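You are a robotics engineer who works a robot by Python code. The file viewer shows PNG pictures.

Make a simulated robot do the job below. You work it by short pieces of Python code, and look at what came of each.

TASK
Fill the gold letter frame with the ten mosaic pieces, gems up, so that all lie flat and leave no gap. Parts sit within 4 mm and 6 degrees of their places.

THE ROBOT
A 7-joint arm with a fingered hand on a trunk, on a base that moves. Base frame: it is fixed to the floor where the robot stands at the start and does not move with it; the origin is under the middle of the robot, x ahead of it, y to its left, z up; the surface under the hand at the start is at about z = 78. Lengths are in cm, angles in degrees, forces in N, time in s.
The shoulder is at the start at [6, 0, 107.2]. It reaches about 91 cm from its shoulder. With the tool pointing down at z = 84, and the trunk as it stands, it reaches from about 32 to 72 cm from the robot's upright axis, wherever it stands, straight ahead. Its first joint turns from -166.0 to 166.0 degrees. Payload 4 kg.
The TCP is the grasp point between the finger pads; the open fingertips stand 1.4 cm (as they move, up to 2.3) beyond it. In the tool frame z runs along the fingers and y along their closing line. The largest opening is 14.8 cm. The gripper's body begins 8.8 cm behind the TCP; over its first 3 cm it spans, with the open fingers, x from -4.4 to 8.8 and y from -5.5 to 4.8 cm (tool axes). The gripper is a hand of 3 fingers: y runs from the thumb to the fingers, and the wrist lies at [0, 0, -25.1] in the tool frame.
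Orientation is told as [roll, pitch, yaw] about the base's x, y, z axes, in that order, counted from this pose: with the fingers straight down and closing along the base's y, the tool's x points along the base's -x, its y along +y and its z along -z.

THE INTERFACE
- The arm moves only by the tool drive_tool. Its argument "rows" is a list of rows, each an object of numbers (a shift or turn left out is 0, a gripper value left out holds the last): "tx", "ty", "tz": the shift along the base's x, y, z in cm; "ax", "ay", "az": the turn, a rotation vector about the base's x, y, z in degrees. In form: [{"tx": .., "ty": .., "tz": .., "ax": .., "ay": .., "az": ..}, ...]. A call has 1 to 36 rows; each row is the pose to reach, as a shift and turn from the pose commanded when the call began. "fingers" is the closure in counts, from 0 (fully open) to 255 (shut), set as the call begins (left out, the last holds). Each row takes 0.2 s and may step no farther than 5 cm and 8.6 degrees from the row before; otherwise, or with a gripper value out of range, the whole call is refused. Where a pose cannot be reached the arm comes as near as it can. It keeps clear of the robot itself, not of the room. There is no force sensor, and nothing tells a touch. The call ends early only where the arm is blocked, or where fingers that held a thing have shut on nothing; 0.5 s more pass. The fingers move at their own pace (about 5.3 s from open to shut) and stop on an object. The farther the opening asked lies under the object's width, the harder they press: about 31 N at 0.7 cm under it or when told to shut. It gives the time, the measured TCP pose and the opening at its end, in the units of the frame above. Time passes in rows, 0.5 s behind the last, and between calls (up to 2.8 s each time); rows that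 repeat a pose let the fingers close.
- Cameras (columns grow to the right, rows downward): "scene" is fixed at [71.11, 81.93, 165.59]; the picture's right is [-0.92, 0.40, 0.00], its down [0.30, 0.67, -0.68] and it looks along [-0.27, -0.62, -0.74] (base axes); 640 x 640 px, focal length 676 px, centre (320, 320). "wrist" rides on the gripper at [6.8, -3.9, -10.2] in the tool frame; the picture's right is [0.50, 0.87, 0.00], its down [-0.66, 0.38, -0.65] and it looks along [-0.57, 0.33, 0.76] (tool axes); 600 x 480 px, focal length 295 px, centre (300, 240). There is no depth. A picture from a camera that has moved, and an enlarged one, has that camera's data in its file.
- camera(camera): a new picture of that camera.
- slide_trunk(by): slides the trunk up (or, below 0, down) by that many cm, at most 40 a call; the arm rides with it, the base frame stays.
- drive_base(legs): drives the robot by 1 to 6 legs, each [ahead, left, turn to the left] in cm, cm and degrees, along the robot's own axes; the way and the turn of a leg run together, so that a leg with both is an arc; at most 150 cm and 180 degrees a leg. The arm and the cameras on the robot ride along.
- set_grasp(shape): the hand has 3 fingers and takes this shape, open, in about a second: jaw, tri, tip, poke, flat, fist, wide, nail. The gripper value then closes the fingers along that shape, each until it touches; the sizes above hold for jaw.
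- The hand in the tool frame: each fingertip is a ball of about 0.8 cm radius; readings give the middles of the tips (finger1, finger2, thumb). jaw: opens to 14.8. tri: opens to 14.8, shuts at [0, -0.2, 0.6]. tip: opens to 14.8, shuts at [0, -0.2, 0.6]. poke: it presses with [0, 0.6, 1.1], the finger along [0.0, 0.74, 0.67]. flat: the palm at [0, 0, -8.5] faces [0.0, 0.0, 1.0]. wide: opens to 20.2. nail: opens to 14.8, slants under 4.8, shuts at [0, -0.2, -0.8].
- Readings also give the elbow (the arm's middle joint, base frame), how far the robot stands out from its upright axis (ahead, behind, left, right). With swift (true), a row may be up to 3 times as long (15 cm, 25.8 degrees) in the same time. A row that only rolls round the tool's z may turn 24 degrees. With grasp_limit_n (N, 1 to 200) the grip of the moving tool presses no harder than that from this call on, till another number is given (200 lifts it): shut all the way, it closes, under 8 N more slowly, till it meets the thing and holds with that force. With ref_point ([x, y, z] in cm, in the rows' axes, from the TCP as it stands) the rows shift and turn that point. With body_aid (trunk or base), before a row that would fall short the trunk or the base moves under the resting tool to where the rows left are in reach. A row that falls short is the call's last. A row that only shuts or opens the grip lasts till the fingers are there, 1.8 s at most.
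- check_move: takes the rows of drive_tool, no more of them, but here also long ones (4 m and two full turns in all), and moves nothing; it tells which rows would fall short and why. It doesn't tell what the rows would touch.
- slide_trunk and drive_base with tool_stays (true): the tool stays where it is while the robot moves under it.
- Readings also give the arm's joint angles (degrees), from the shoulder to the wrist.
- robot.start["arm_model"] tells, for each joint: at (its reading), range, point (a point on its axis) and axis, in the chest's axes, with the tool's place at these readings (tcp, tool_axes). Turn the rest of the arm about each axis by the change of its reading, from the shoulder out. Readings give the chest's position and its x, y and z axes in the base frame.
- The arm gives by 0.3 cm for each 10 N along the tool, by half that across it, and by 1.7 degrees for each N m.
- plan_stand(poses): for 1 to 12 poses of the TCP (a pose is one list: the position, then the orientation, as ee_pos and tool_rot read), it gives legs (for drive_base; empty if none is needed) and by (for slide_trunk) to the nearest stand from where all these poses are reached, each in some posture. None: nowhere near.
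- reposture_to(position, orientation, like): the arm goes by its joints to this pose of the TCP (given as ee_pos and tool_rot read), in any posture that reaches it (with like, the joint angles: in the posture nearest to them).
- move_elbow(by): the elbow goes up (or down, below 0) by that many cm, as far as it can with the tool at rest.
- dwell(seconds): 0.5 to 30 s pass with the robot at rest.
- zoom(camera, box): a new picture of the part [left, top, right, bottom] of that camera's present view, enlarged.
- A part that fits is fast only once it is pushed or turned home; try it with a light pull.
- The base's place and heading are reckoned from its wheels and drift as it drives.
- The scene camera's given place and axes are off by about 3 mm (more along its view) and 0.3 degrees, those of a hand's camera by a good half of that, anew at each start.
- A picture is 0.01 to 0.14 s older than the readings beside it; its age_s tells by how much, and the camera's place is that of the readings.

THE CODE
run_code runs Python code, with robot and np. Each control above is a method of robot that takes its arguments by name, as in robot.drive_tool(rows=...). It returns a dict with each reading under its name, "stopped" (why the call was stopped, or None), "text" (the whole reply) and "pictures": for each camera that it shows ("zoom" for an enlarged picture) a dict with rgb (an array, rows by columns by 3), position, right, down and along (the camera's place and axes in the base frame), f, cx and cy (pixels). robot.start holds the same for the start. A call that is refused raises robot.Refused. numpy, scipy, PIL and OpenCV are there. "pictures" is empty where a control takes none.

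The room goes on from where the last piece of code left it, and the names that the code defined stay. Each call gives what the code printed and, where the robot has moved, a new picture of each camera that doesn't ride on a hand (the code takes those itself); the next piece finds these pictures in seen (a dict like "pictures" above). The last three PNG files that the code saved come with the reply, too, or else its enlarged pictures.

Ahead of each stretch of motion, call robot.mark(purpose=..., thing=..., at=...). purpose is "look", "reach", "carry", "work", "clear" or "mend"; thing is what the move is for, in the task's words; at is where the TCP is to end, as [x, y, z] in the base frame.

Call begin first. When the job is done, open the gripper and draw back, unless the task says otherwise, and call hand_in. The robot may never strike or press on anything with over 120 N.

Request:
begin()

```text
The code runs in /workdir/runs/start0.
t: 0.0
ee_pos: [37.2, 20.32, 110.83]
tool_rot: [0.0, 0.0, 0.1]
width: 14.8
shape: jaw
fingertips: [[7.11, 4.09, 0.57], [-7.09, 4.18, 0.65], [-0.04, -8.12, 0.59]]
joint angles: [-20.9, 2.5, 12.5, 102.3, -0.5, 75.3, -56.4]
elbow: [10.7, 2.54, 140.66]
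trunk travel left (down, up): [-50.7, 8.3]
robot x, y, heading: [-0.42, 0.24, -0.1]
stands out: [45.5, 28.5, 33.5, 26.1]
chest position: [0.01, -0.0, 107.03]
chest axes: [[1.0, 0.0, 0.0], [0.0, 1.0, -0.0001], [0.0, 0.0001, 1.0]]
at 0 s; pictures: scene
```

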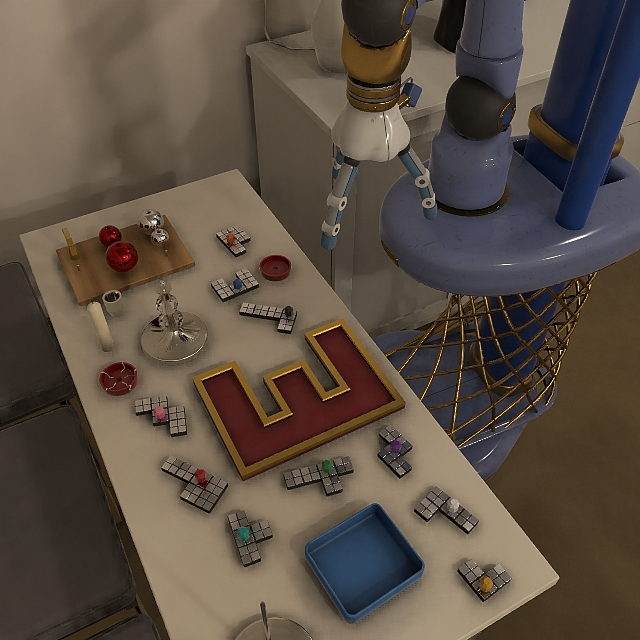

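```python
from PIL import Image
import cv2, json
print(robot.start.keys())
print(robot.start['text'])
print(robot.start['arm_model'])
p=robot.start['pictures']['scene']
print({k:v for k,v in p.items() if k!='rgb'})
z=robot.zoom(camera='scene',box=[180,290,420,530])
print(z['text']); print({k:v for k,v in z['pictures']['zoom'].items() if k!='rgb'}, z['pictures']['zoom']['rgb'].shape)
w=robot.camera(camera='wrist')
Image.fromarray(z['pictures']['zoom']['rgb']).save('a.png')
Image.fromarray(w['pictures']['wrist']['rgb']).save('b.png')
print({k:v for k,v in w['pictures']['wrist'].items() if k!='rgb'})
```

```text
dict_keys(['stopped', 'text', 't', 'ee_pos', 'tool_rot', 'width', 'shape', 'fingertips', 'joint angles', 'elbow', 'trunk travel left (down, up)', 'robot x, y, heading', 'stands out', 'chest position', 'chest axes', 'pictures', 'arm_model'])
t: 0.0
ee_pos: [37.2, 20.32, 110.83]
tool_rot: [0.0, 0.0, 0.1]
width: 14.8
shape: jaw
fingertips: [[7.11, 4.09, 0.57], [-7.09, 4.18, 0.65], [-0.04, -8.12, 0.59]]
joint angles: [-20.9, 2.5, 12.5, 102.3, -0.5, 75.3, -56.4]
elbow: [10.7, 2.54, 140.66]
trunk travel left (down, up): [-50.7, 8.3]
robot x, y, heading: [-0.42, 0.24, -0.1]
stands out: [45.5, 28.5, 33.5, 26.1]
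chest position: [0.01, -0.0, 107.03]
chest axes: [[1.0, 0.0, 0.0], [0.0, 1.0, -0.0001], [0.0, 0.0001, 1.0]]
{'at': [-20.94, 2.45, 12.53, 102.33, -0.55, 75.27, -56.4], 'range': [[-164.0, 164.0], [-84.0, 118.0], [-147.0, 147.0], [2.0, 147.0], [-164.0, 164.0], [-115.0, 115.0], [-172.0, 172.0]], 'point': [[6.0, -0.01, -16.17], [6.0, -0.01, 0.02], [6.4, 0.14, 10.11], [10.39, 2.51, 33.5], [19.52, 8.53, 34.4], [37.23, 20.31, 28.81], [37.23, 20.31, 21.81]], 'axis': [[0.0, 0.0001, -1.0], [-0.3574, 0.934, 0.0001], [0.04, 0.0152, 0.9991], [-0.5513, 0.8342, 0.0094], [0.8056, 0.5352, -0.2541], [-0.5534, 0.8329, 0.0001], [0.0001, 0.0002, -1.0]], 'slides': [False, False, False, False, False, False, False], 'tcp': [37.23, 20.31, 3.74], 'tool_axes': [[-1.0, 0.0, -0.0001], [0.0, 1.0, 0.0002], [0.0001, 0.0002, -1.0]]}
{'position': array([ 71.11,  81.93, 165.59]), 'right': array([-0.915 ,  0.4034,  0.    ]), 'down': array([ 0.2972,  0.6742, -0.6761]), 'along': array([-0.2727, -0.6186, -0.7368]), 'f': 676.3, 'cx': 320.0, 'cy': 320.0, 'age_s': 0.112}
2.67 times; it has an f, cx and cy of its own
{'position': array([ 71.11,  81.93, 165.59]), 'right': array([-0.915 ,  0.4034,  0.    ]), 'down': array([ 0.2972,  0.6742, -0.6761]), 'along': array([-0.2727, -0.6186, -0.7368]), 'f': 1803.4, 'cx': 373.3, 'cy': 80.0, 'age_s': 0.112} (640, 640, 3)
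{'position': array([ 30.37,  16.46, 120.94]), 'right': array([-5.009e-01,  8.655e-01, -5.000e-04]), 'down': array([0.6546, 0.3792, 0.6539]), 'along': array([ 0.5662,  0.3272, -0.7565]), 'f': 295.2, 'cx': 300.0, 'cy': 240.0, 'age_s': 0.015}
at 0 s; pictures: a.png, b.png
```

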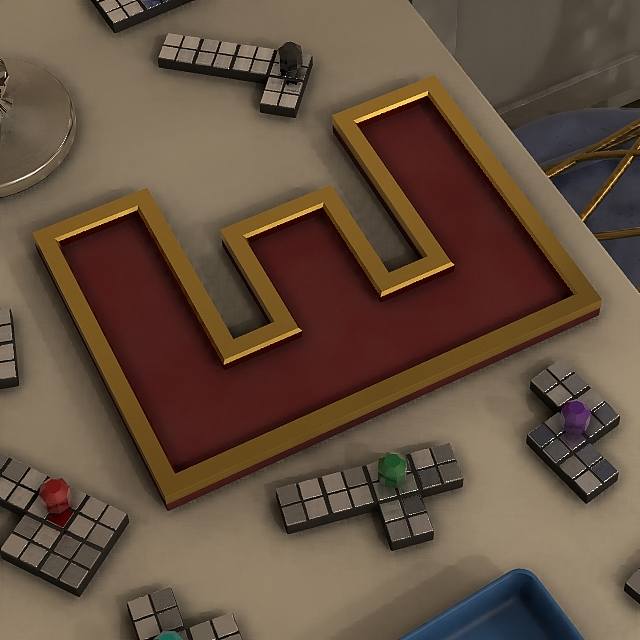

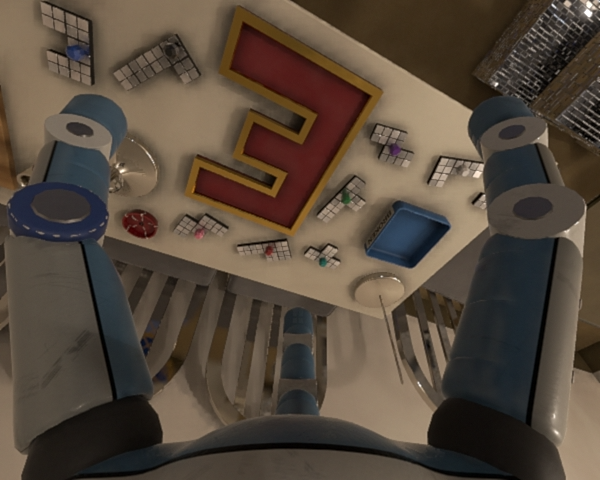

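```python
def ray(p,u,v):
    d=np.array(p['along'])+ (u-p['cx'])/p['f']*np.array(p['right'])+(v-p['cy'])/p['f']*np.array(p['down'])
    return d
def hit(p,u,v,z):
    d=ray(p,u,v); o=np.array(p['position']); return o+d*(z-o[2])/d[2]
def proj(p,P):
    P=np.asarray(P,float)-np.array(p['position'])
    a=P@np.array(p['along'])
    return np.stack([p['cx']+p['f']*(P@np.array(p['right']))/a,p['cy']+p['f']*(P@np.array(p['down']))/a],-1)
def bigscene(x0=100,y0=200,nx=5,ny=4,s=106):
    tiles=[]
    for j in range(ny):
        row=[]
        for i in range(nx):
            z=robot.zoom(camera='scene',box=[x0+i*s,y0+j*s,x0+(i+1)*s,y0+(j+1)*s])['pictures']['zoom']
            if i==0 and j==0: first=z
            row.append(z['rgb'])
        tiles.append(np.hstack(row))
    P=dict(first); P['rgb']=np.vstack(tiles); return P
BIG0=bigscene()
print({k:v for k,v in BIG0.items() if k!='rgb'},BIG0['rgb'].shape)
def rect(p,xr,yr,z,res=20):
    # image: right=+x , up=+y
    xs=xr[0]+(np.arange(int((xr[1]-xr[0])*res))+.5)/res
    ys=yr[1]-(np.arange(int((yr[1]-yr[0])*res))+.5)/res
    X,Y=np.meshgrid(xs,ys)
    uv=proj(p,np.stack([X,Y,np.full_like(X,z)],-1)).astype(np.float32)-0.5
    return cv2.remap(p['rgb'],uv[...,0],uv[...,1],cv2.INTER_CUBIC)
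def grid(im,xr,yr,res,step=5):
    im=im.copy()
    for x in np.arange(np.ceil(xr[0]/step)*step,xr[1],step):
        u=int((x-xr[0])*res); cv2.line(im,(u,0),(u,12),(255,255,0),1); cv2.putText(im,'%g'%x,(u+2,22),0,0.4,(255,255,0),1)
        for y in np.arange(np.ceil(yr[0]/step)*step,yr[1],step):
            v=int((yr[1]-y)*res); cv2.circle(im,(u,v),1,(0,255,255),-1)
    for y in np.arange(np.ceil(yr[0]/step)*step,yr[1],step):
        v=int((yr[1]-y)*res); cv2.line(im,(0,v),(12,v),(255,255,0),1); cv2.putText(im,'%g'%y,(14,v+4),0,0.4,(255,255,0),1)
    return im
for uv in [(20,235),(240,170),(558,578),(243,475),(403,404),(340,322),(193,376),(232,240),(160,415),(485,585)]:
    print(uv,hit(p,*uv,78).round(1))
xr=(20,85);yr=(-35,45)
im=rect(BIG0,xr,yr,79,16)
Image.fromarray(grid(im,xr,yr,16)).save('a.png')
```

```text
{'position': array([ 71.11,  81.93, 165.59]), 'right': array([-0.915 ,  0.4034,  0.    ]), 'down': array([ 0.2972,  0.6742, -0.6761]), 'along': array([-0.2727, -0.6186, -0.7368]), 'f': 4083.1, 'cx': 1328.3, 'cy': 724.5, 'age_s': 0.112} (2560, 3200, 3)
(20, 235) [ 84.  -36.6  78. ]
(240, 170) [ 36.7 -39.8  78. ]
(558, 578) [28.7 62.6 78. ]
(243, 475) [61.2 31.8 78. ]
(403, 404) [34.  30.1 78. ]
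(340, 322) [35.7 10.2 78. ]
(193, 376) [62.7 11.4 78. ]
(232, 240) [ 45.9 -18.2  78. ]
(160, 415) [69.6 16.7 78. ]
(485, 585) [37.9 59.5 78. ]
at 0 s; pictures: a.png
```

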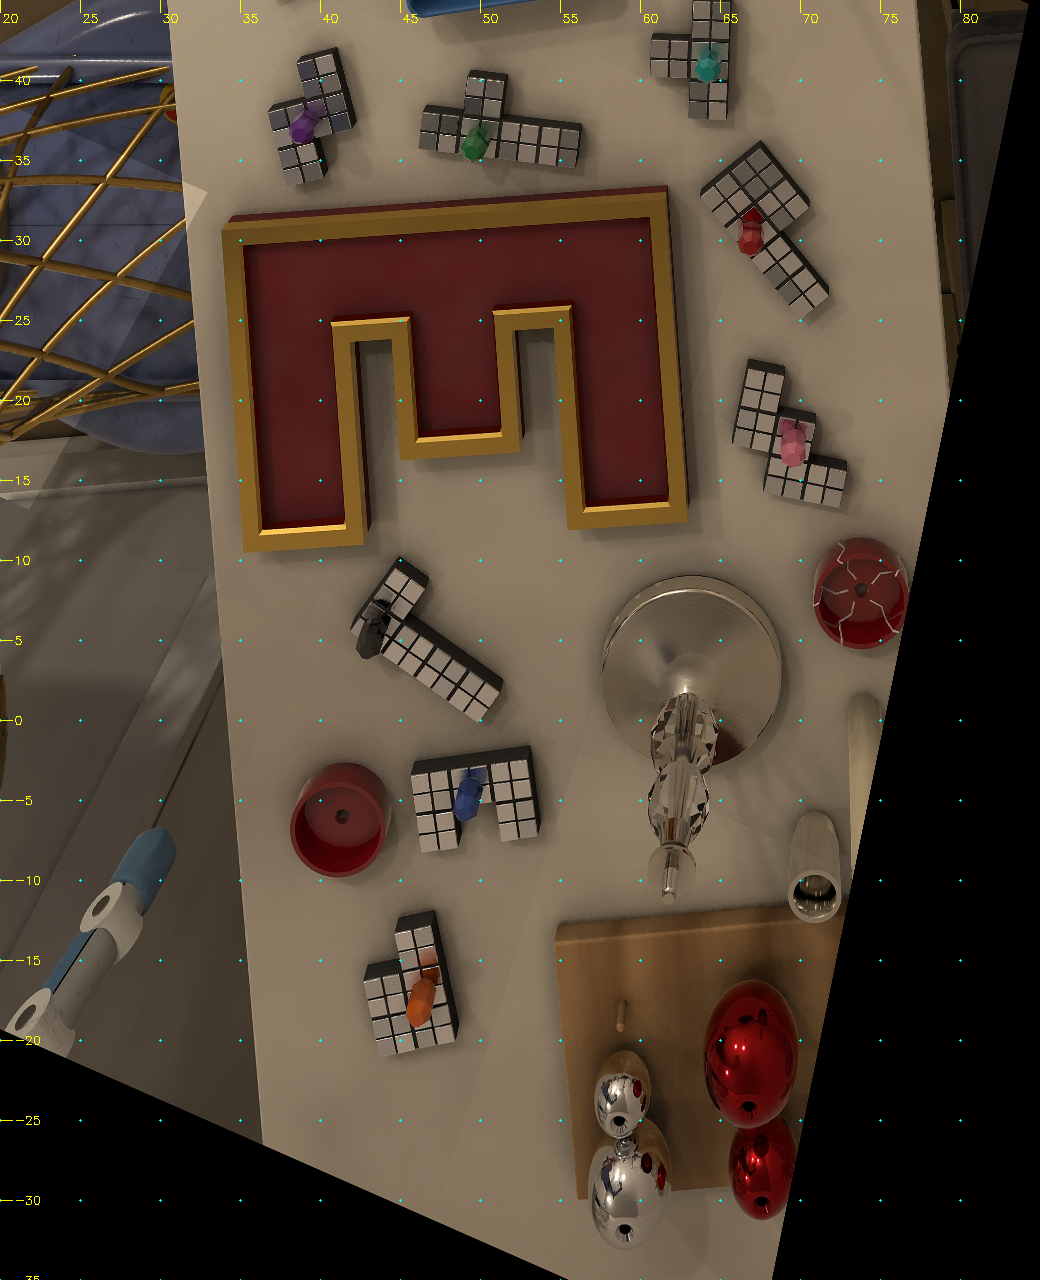

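```python
xr=(30,76);yr=(22,66)
Image.fromarray(grid(rect(BIG0,xr,yr,79,25),xr,yr,25)).save('a.png')
xr=(30,76);yr=(-4,36)
Image.fromarray(grid(rect(BIG0,xr,yr,79,25),xr,yr,25)).save('b.png')
def crop(P,c,r=150):
    u,v=proj(P,c).astype(int); 
    im=np.pad(P['rgb'],((r,r),(r,r),(0,0))); return im[v:v+2*r,u:u+2*r]
cs={'orange':(45.8,-17),'blue':(49.5,-5),'black':(46.5,5),'pink':(69,18),'red':(68,31),'teal':(64,41.5),'green':(51,37.5),'purple':(39.5,37.5),'white':(37,49),'yellow':(38,59)}
t=[crop(BIG0,[*c,79],230) for c in cs.values()]
Image.fromarray(np.vstack([np.hstack(t[:4]),np.hstack(t[4:8]),np.hstack(t[8:]+[t[0]*0]*2)])).save('c.png')
```

```text
at 0 s; pictures: a.png, b.png, c.png
```

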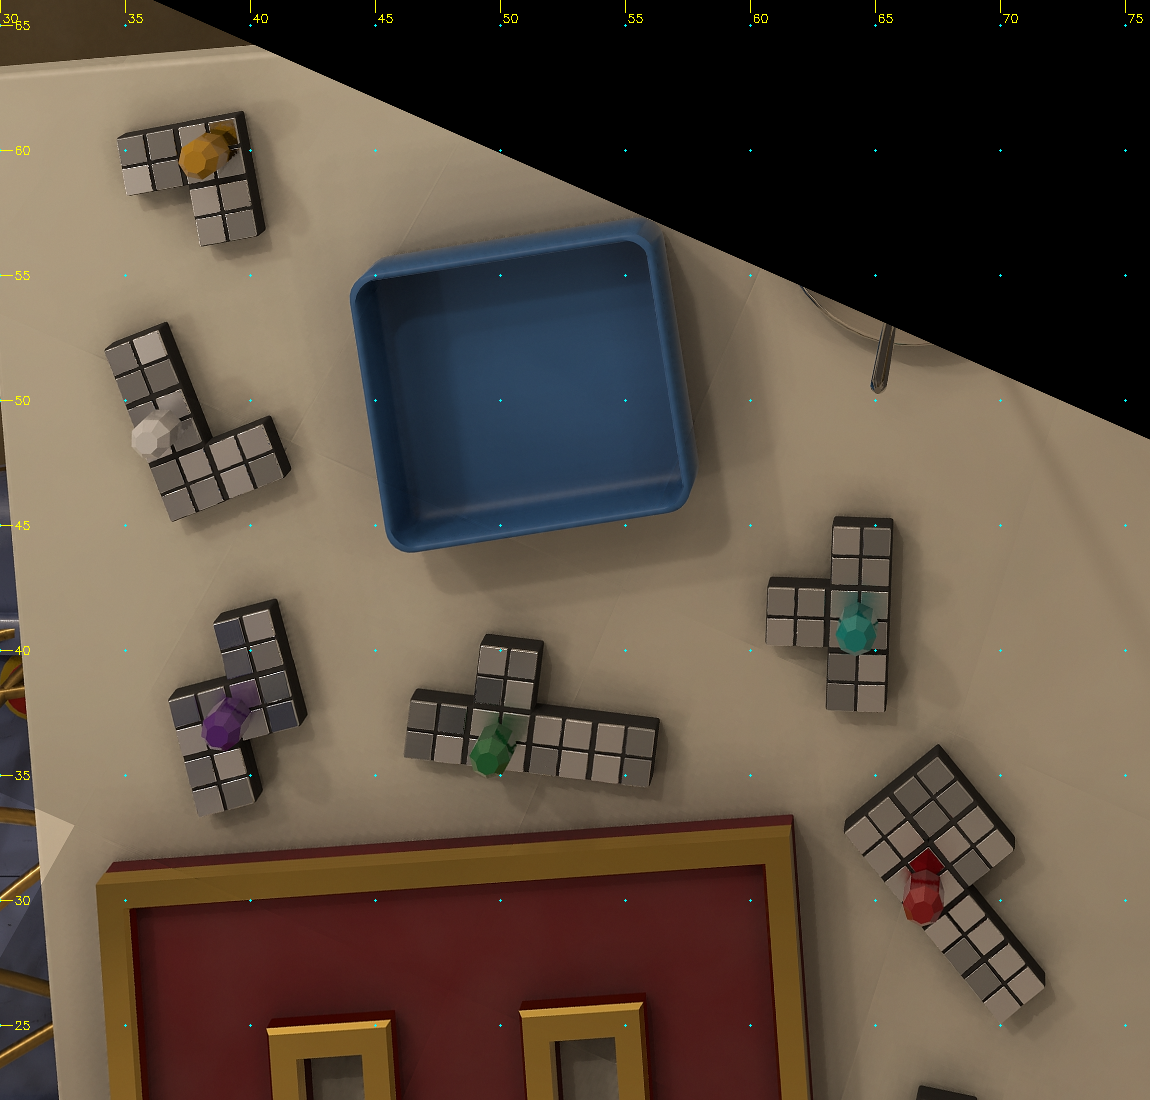

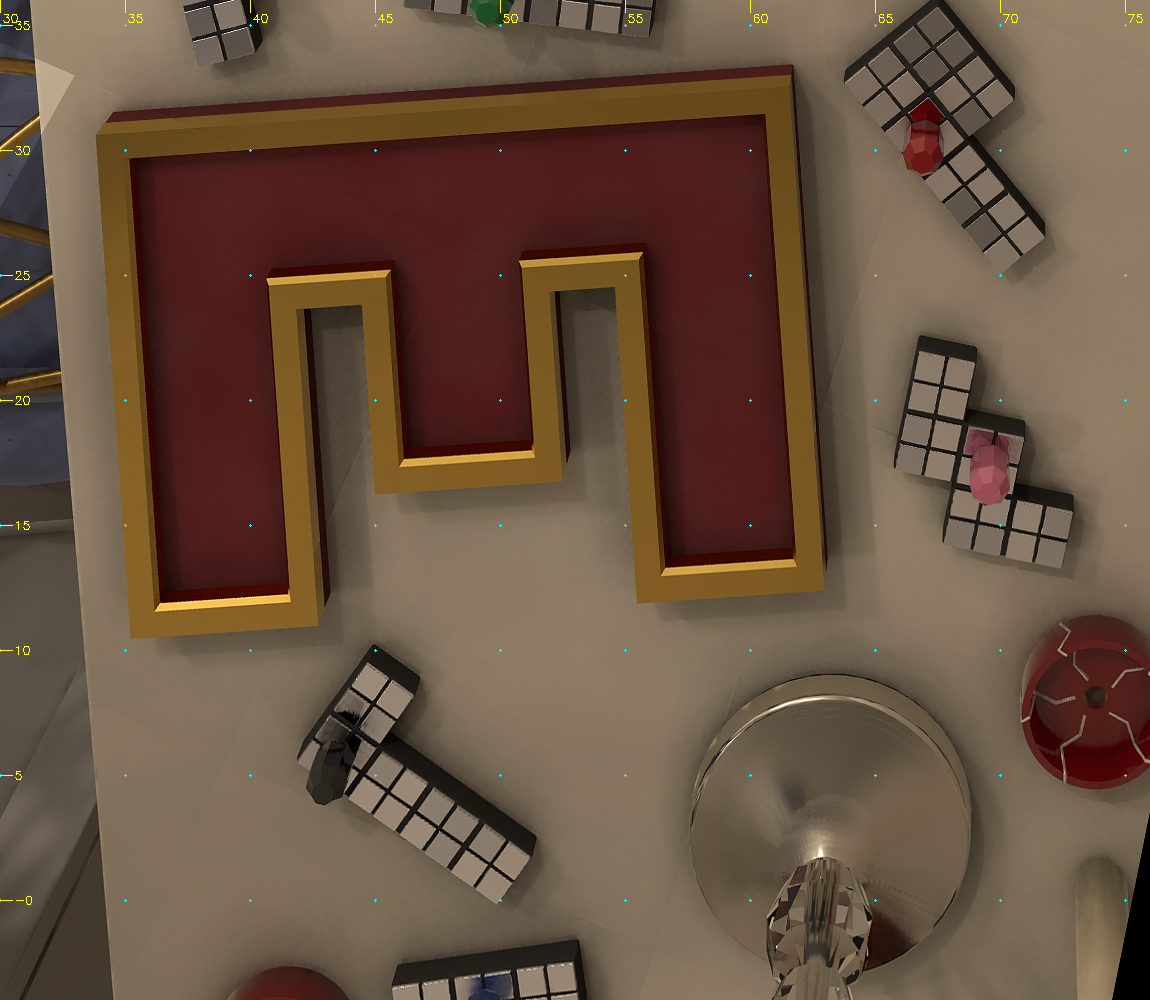

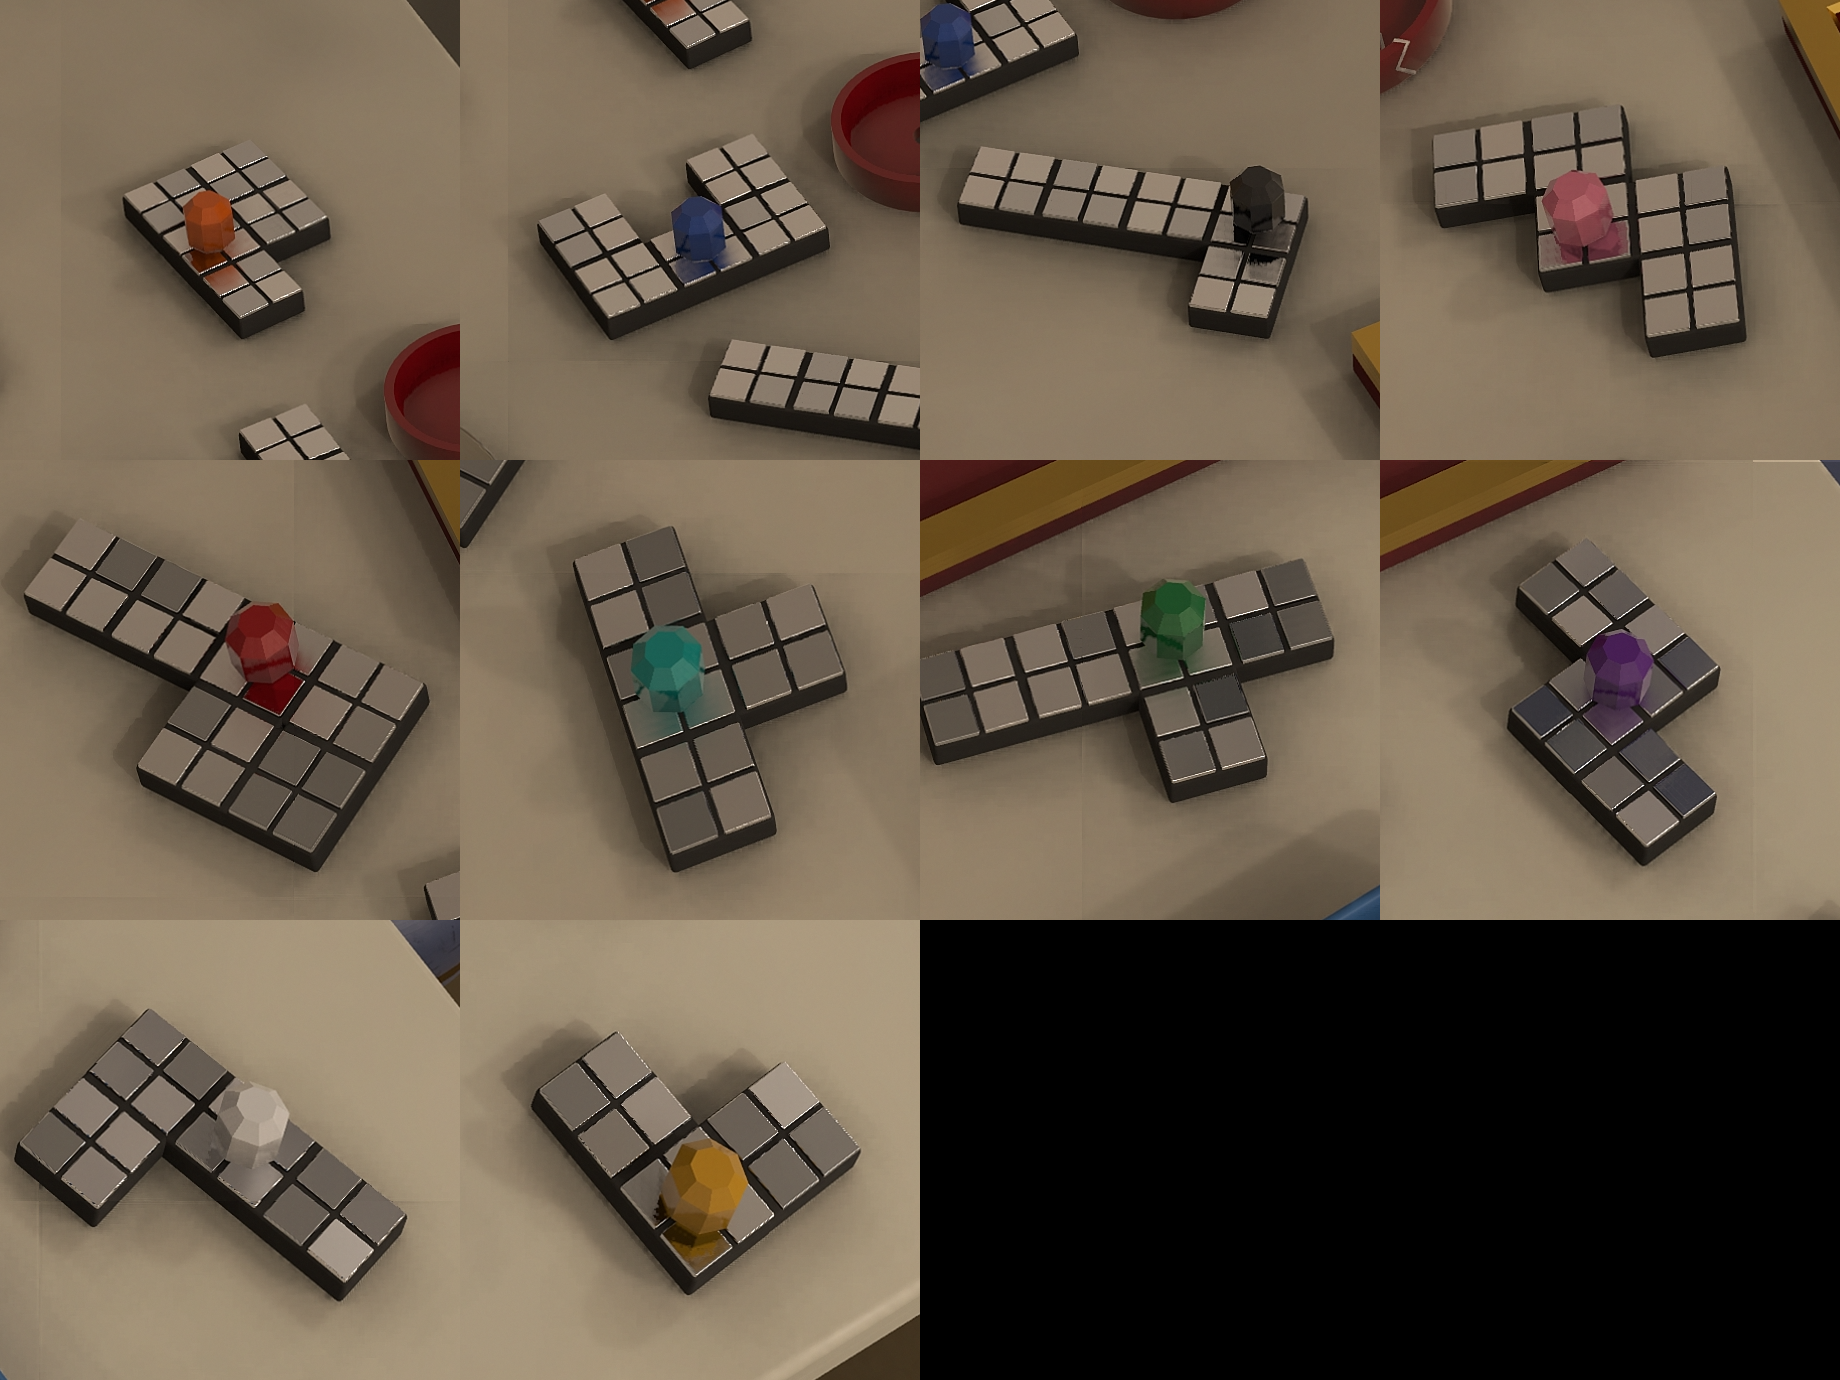

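```python
CELLS={'orange':[(0,1),(0,0),(0,-1),(-1,0),(-1,-1)],
'blue':[(-1,0),(0,0),(1,0),(-1,-1),(1,-1)],
'black':[(0,0),(1,0),(2,0),(3,0),(0,1)],
'pink':[(0,0),(-1,0),(-1,1),(0,-1),(1,-1)],
'red':[(0,0),(1,0),(2,0),(-1,0),(0,1),(-1,1)],
'teal':[(0,0),(0,1),(0,-1),(-1,0)],
'green':[(0,0),(-1,0),(1,0),(2,0),(0,1)],
'purple':[(-.5,0),(.5,0),(.5,1),(-.5,-1)],
'white':[(0,0),(0,1),(0,-1),(1,-1)],
'yellow':[(0,0),(-1,0),(0,-1)]}
POSE0={'orange':[46.7,-16.6,10],'blue':[49.6,-4.2,7],'black':[43.6,6.1,-36],'pink':[69.6,17.7,-10],'red':[67.1,30.8,-51],'teal':[64.35,41.25,-2],'green':[50,36.4,-7],'purple':[39.4,37.4,14],'white':[36.55,48.7,21],'yellow':[38.5,60,10]}
FR=set((i,j) for i in range(10) for j in range(7) if j>=5 or i in(0,1,8,9) or (i in(4,5) and j>=2))
def rotk(c,k):
    x,y=c
    for _ in range(k): x,y=-y,x
    return x,y
PL={}
for n,c in CELLS.items():
    PL[n]=[]
    for k in range(4):
        r=[rotk(a,k) for a in c]
        for f in FR:
            o=(f[0]-r[0][0],f[1]-r[0][1])
            s=frozenset((int(round(a[0]+o[0])),int(round(a[1]+o[1]))) for a in r)
            if s<=FR: PL[n].append((k,o,s))
sols=[]
def rec(free,left,cur):
    if not free: sols.append(dict(cur)); return
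    c=min(free)
    for n in left:
        for k,o,s in PL[n]:
            if c in s and s<=free:
                cur[n]=(k,o,s); rec(free-s,left-{n},cur); del cur[n]
rec(frozenset(FR),frozenset(CELLS),{})
print(len(sols))
L={'orange':'O','blue':'B','black':'K','pink':'P','red':'R','teal':'T','green':'G','purple':'U','white':'W','yellow':'Y'}
for s in sols[:12]:
    for j in range(6,-1,-1):
        print(''.join(next((L[n] for n in s if (i,j) in s[n][2]),'.') for i in range(10)))
    print({n:(s[n][0],s[n][1]) for n in s})
t=[]
for n in ['teal','green','white','red','pink','yellow']:
    x,y,_=POSE0[n]; t.append(rect(BIG0,(x-5,x+6),(y-5.5,y+5.5),79,55))
Image.fromarray(np.vstack([np.hstack([a[:600,:600] for a in t[:3]]),np.hstack([a[:600,:600] for a in t[3:]])])).save('a.png')
z=robot.zoom(camera='scene',box=[290,80,470,260]);Image.fromarray(z['pictures']['zoom']['rgb']).save('b.png')
z=robot.zoom(camera='scene',box=[340,240,640,540]);Image.fromarray(z['pictures']['zoom']['rgb']).save('c.png')
```

```text
2
WWWKKKKBBB
WPPTTTKBGB
PP..TO..GG
PU..OO..GR
UU..OO..GR
UY......RR
YY......RR
{'yellow': (3, (1, 0)), 'purple': (0, (0.5, 2)), 'pink': (3, (1, 4)), 'white': (3, (1, 6)), 'teal': (1, (4, 5)), 'black': (2, (6, 6)), 'orange': (0, (5, 3)), 'blue': (0, (8, 6)), 'red': (1, (9, 1)), 'green': (3, (8, 4))}
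WWWKKKKBBB
WPPTTTKBGB
PP..TO..GG
PU..OO..GR
UU..OO..GR
UY......RR
YY......RR
{'yellow': (3, (1, 0)), 'purple': (2, (0.5, 2)), 'pink': (3, (1, 4)), 'white': (3, (1, 6)), 'teal': (1, (4, 5)), 'black': (2, (6, 6)), 'orange': (0, (5, 3)), 'blue': (0, (8, 6)), 'red': (1, (9, 1)), 'green': (3, (8, 4))}
at 0 s; pictures: a.png, b.png, c.png
```

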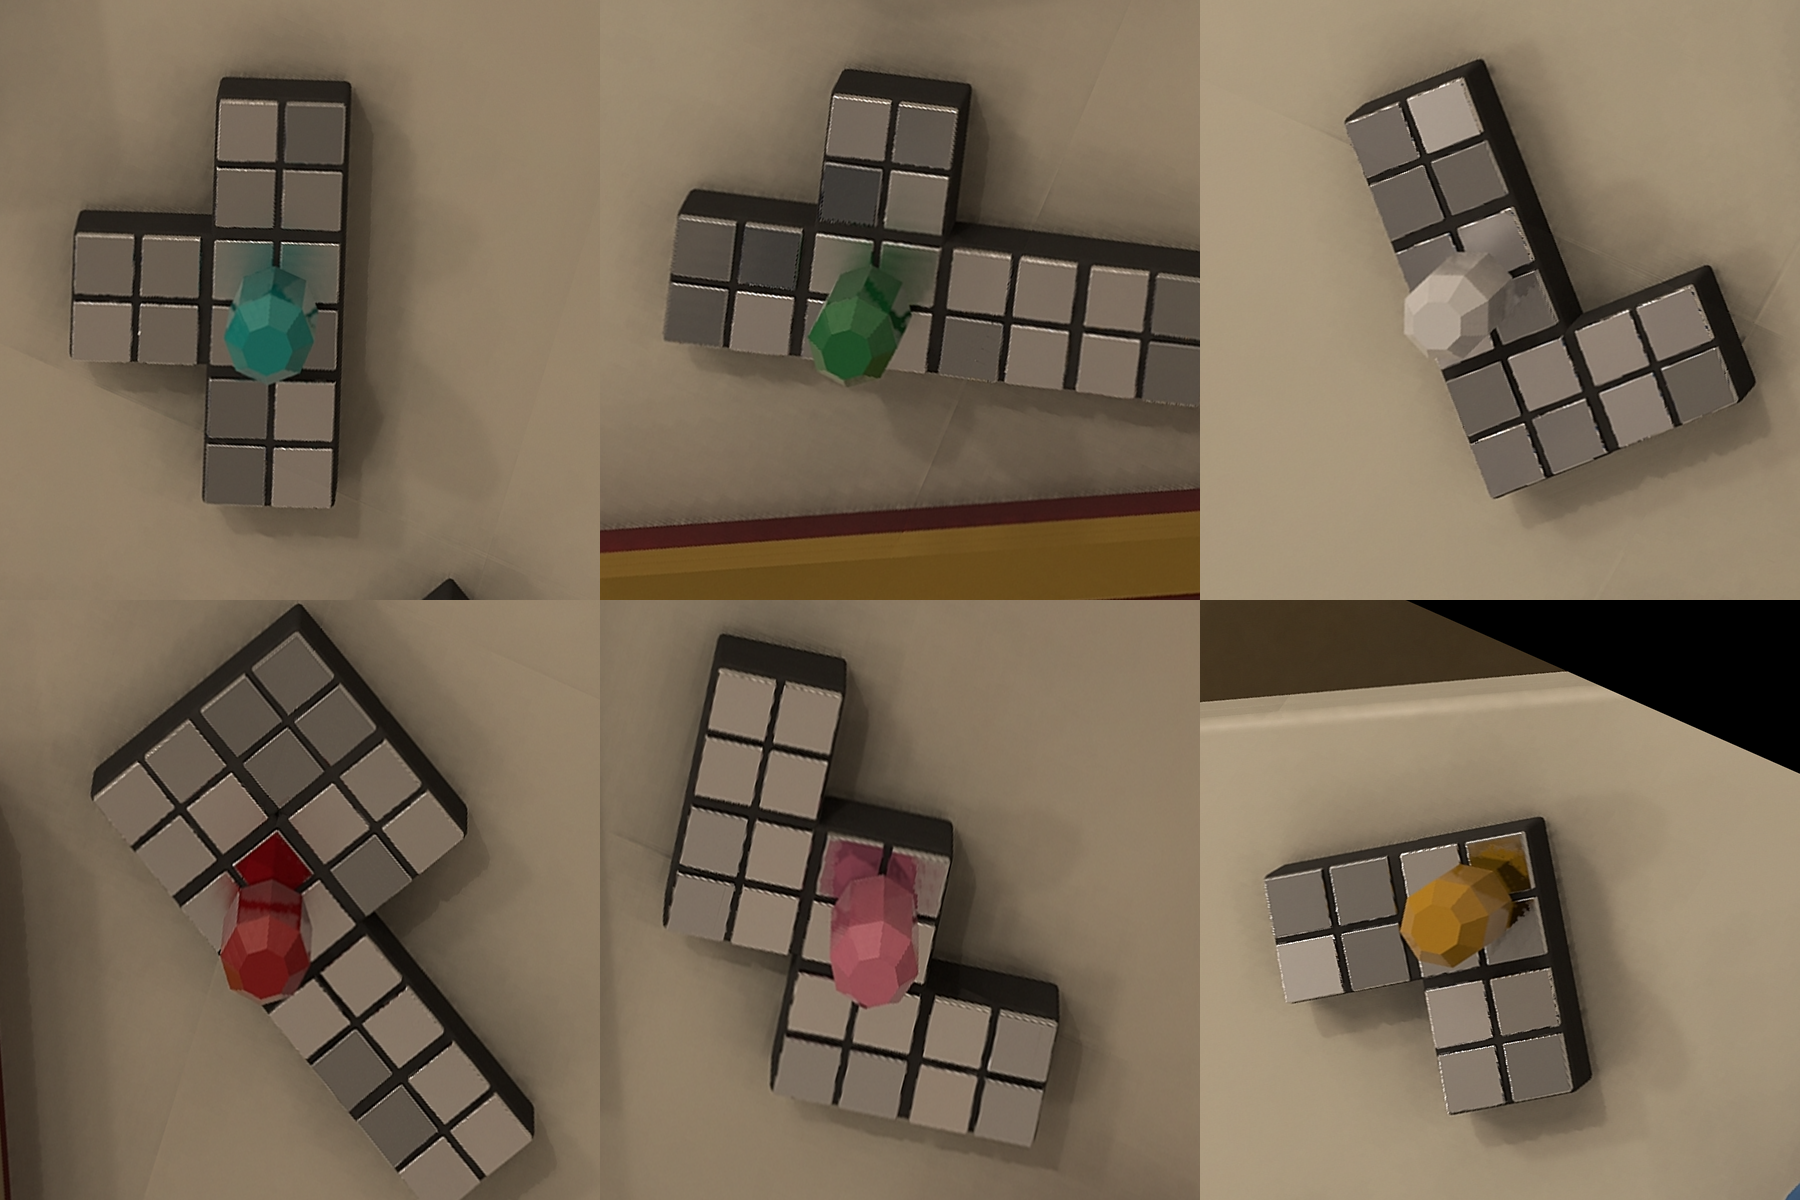

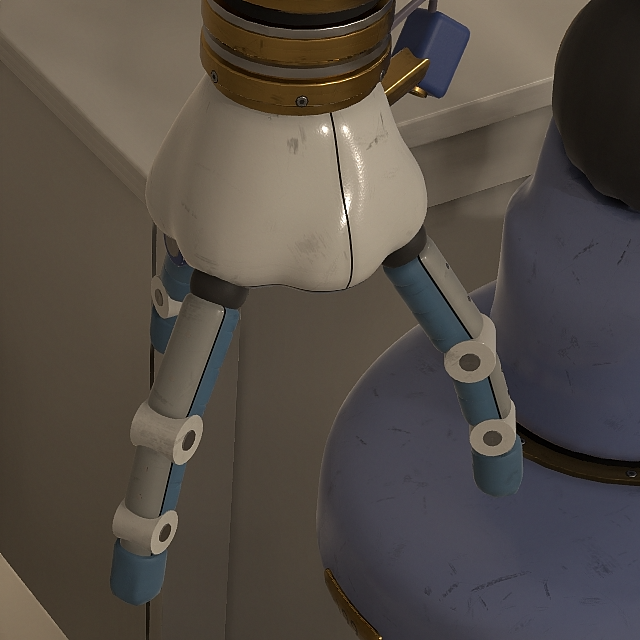

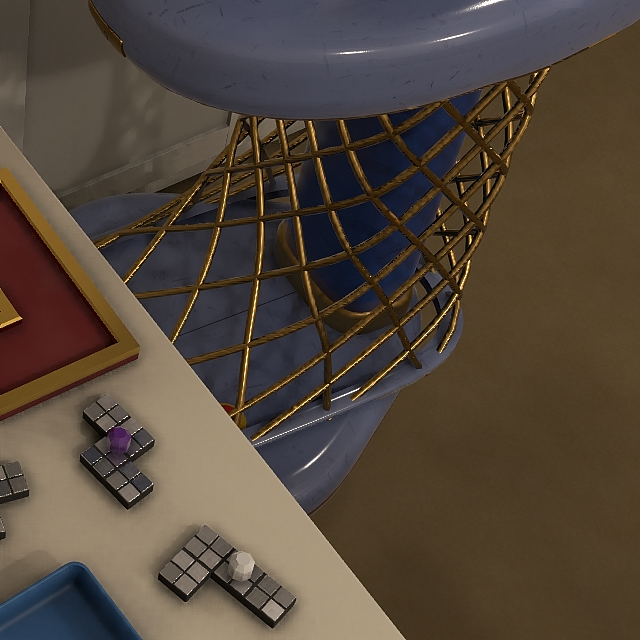

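```python
SOL=sols[0]
t=[]
for n in POSE0:
    x,y,_=POSE0[n]; t.append(cv2.resize(crop(BIG0,[x,y,80],75),(450,450),interpolation=cv2.INTER_CUBIC))
Image.fromarray(np.vstack([np.hstack(t[:4]),np.hstack(t[4:8]),np.hstack(t[8:]+[t[0]*0]*2)])).save('a.png')
def bigwrist(box=(0,0,600,480),s=160):
    x0,y0,x1,y1=box
    nx=int(round((x1-x0)/s)); ny=int(round((y1-y0)/s))
    tiles=[]
    for j in range(ny):
        row=[]
        for i in range(nx):
            z=robot.zoom(camera='wrist',box=[x0+i*s,y0+j*s,x0+(i+1)*s,y0+(j+1)*s])['pictures']['zoom']
            if i==0 and j==0: first=z
            row.append(z['rgb'])
        tiles.append(np.hstack(row))
    P=dict(first); P['rgb']=np.vstack(tiles); return P
W0=bigwrist((0,0,500,300),100)
print({k:v for k,v in W0.items() if k!='rgb'},W0['rgb'].shape)
Image.fromarray(W0['rgb']).save('b.png')
```

```text
{'position': array([ 30.37,  16.46, 120.94]), 'right': array([-5.009e-01,  8.655e-01, -5.000e-04]), 'down': array([0.6546, 0.3792, 0.6539]), 'along': array([ 0.5662,  0.3272, -0.7565]), 'f': 1417.2, 'cx': 1440.0, 'cy': 1152.0, 'age_s': 0.015} (1440, 3000, 3)
at 0 s; pictures: a.png
```

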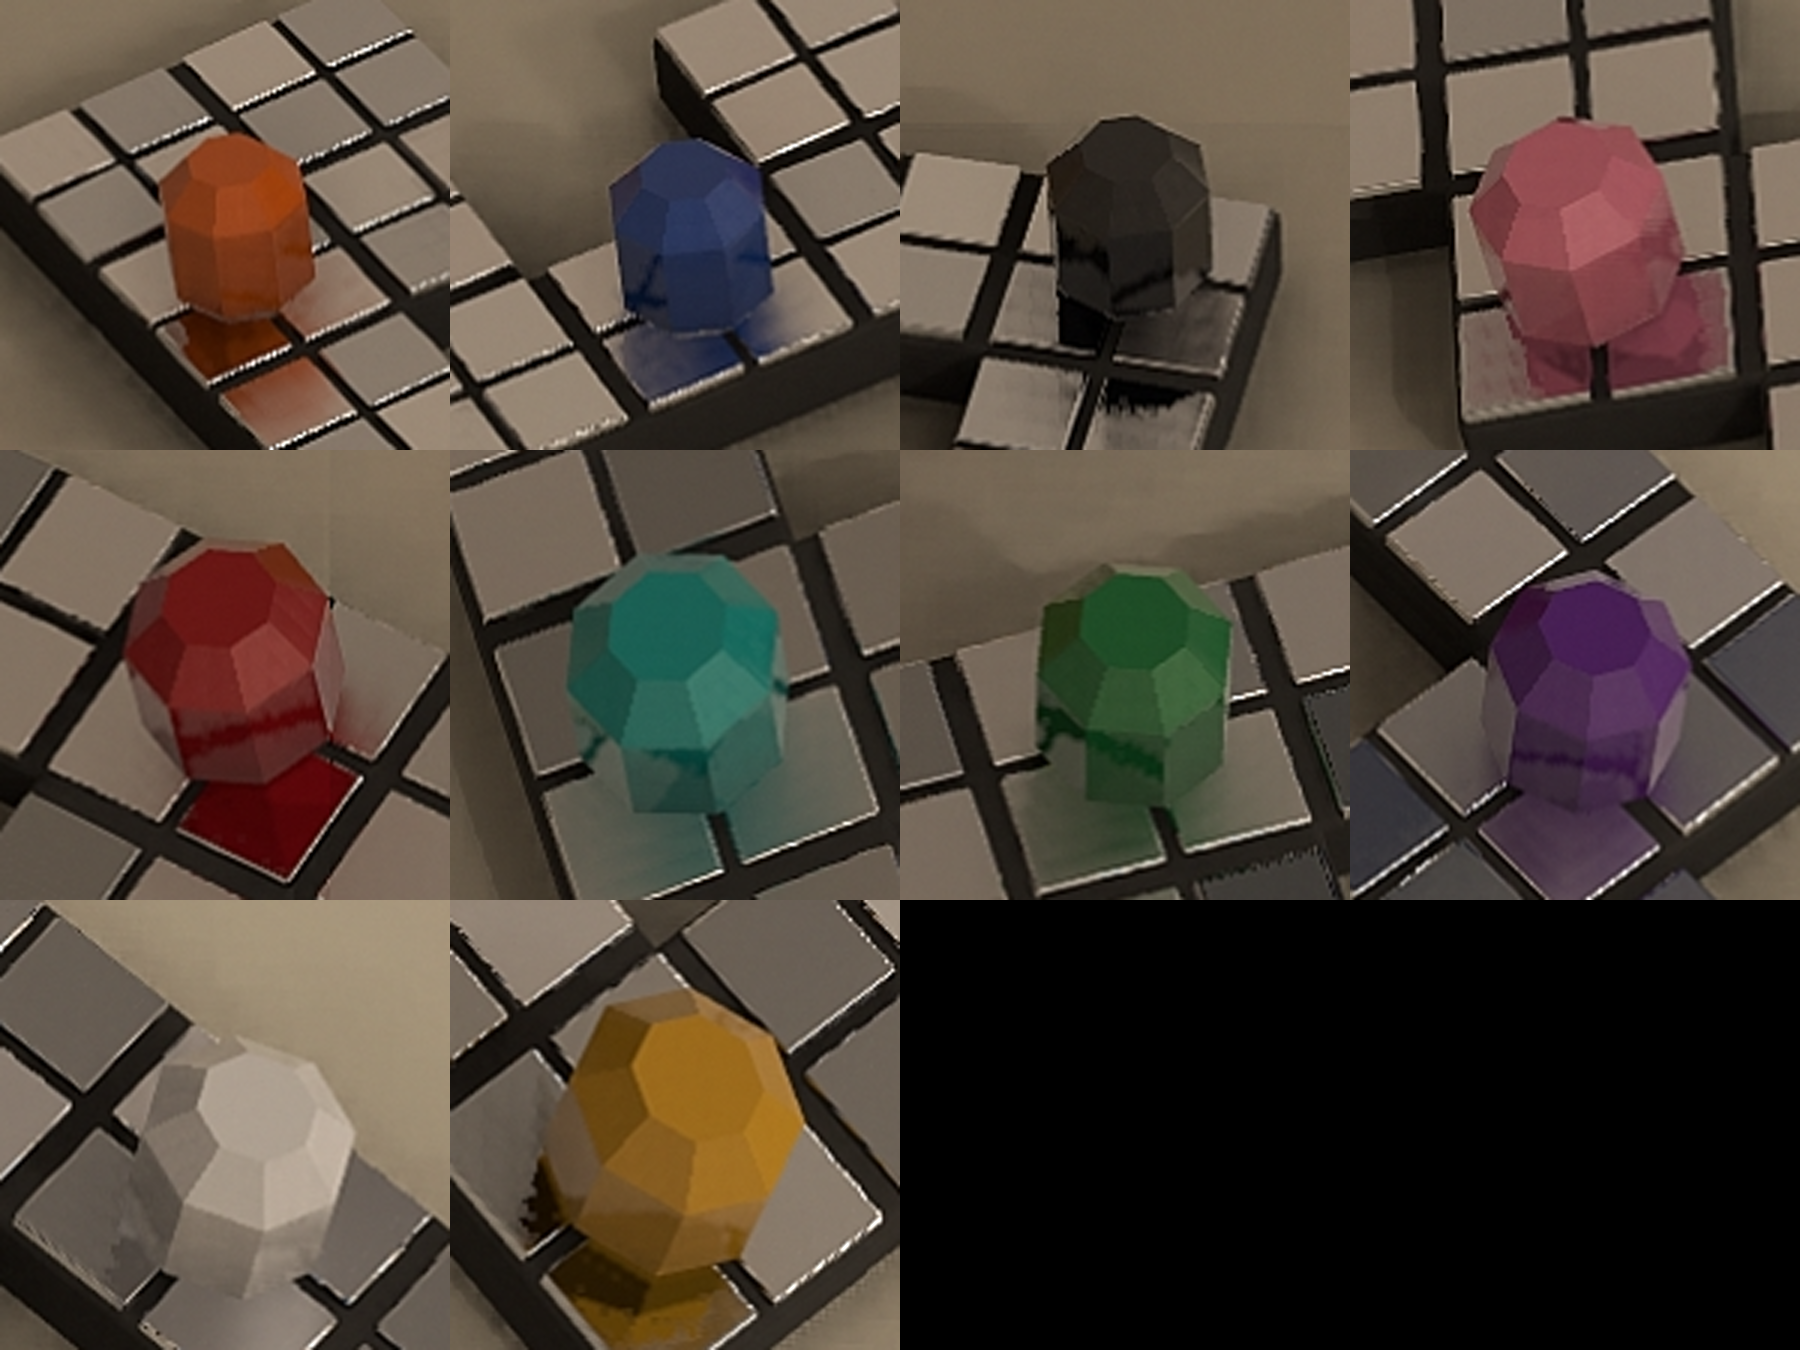

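```python
def bigwrist(box=(0,0,600,480),k=4):
    x0,y0,x1,y1=box; sx,sy=600//k,480//k
    nx=int(round((x1-x0)/sx)); ny=int(round((y1-y0)/sy))
    tiles=[]
    for j in range(ny):
        row=[]
        for i in range(nx):
            z=robot.zoom(camera='wrist',box=[x0+i*sx,y0+j*sy,x0+(i+1)*sx,y0+(j+1)*sy])['pictures']['zoom']
            if i==0 and j==0: first=z
            row.append(z['rgb'])
        tiles.append(np.hstack(row))
    P=dict(first); P['rgb']=np.vstack(tiles); return P
W0=bigwrist((0,0,600,320),6)
print({k:v for k,v in W0.items() if k!='rgb'},W0['rgb'].shape)
Image.fromarray(cv2.resize(W0['rgb'],None,fx=.5,fy=.5,interpolation=cv2.INTER_AREA)).save('b.png')
t=[cv2.resize(crop(BIG0,c,100),(600,600),interpolation=cv2.INTER_CUBIC) for c in [(61,32,79),(35,30,79),(41.5,12,79)]]
t+=[cv2.resize(crop(W0,c,100),(600,600),interpolation=cv2.INTER_CUBIC) for c in [(61,32,79),(35,30,79),(56,13,79)]]
Image.fromarray(np.vstack([np.hstack(t[:3]),np.hstack(t[3:])])).save('a.png')
r=robot.plan_stand(poses=[[x,y,81,0,0,0] for x,y,_ in POSE0.values()]+[[38,14,81,0,0,0],[38,28,81,0,0,0]]); print(r['text'])
```

```text
{'position': array([ 30.37,  16.46, 120.94]), 'right': array([-5.009e-01,  8.655e-01, -5.000e-04]), 'down': array([0.6546, 0.3792, 0.6539]), 'along': array([ 0.5662,  0.3272, -0.7565]), 'f': 1771.5, 'cx': 1800.0, 'cy': 1440.0, 'age_s': 0.015} (1920, 3600, 3)
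legs: [[7.5, 22.5, 0.0]]
by: -10.0
at 0 s; pictures: scene, b.png, a.png
```

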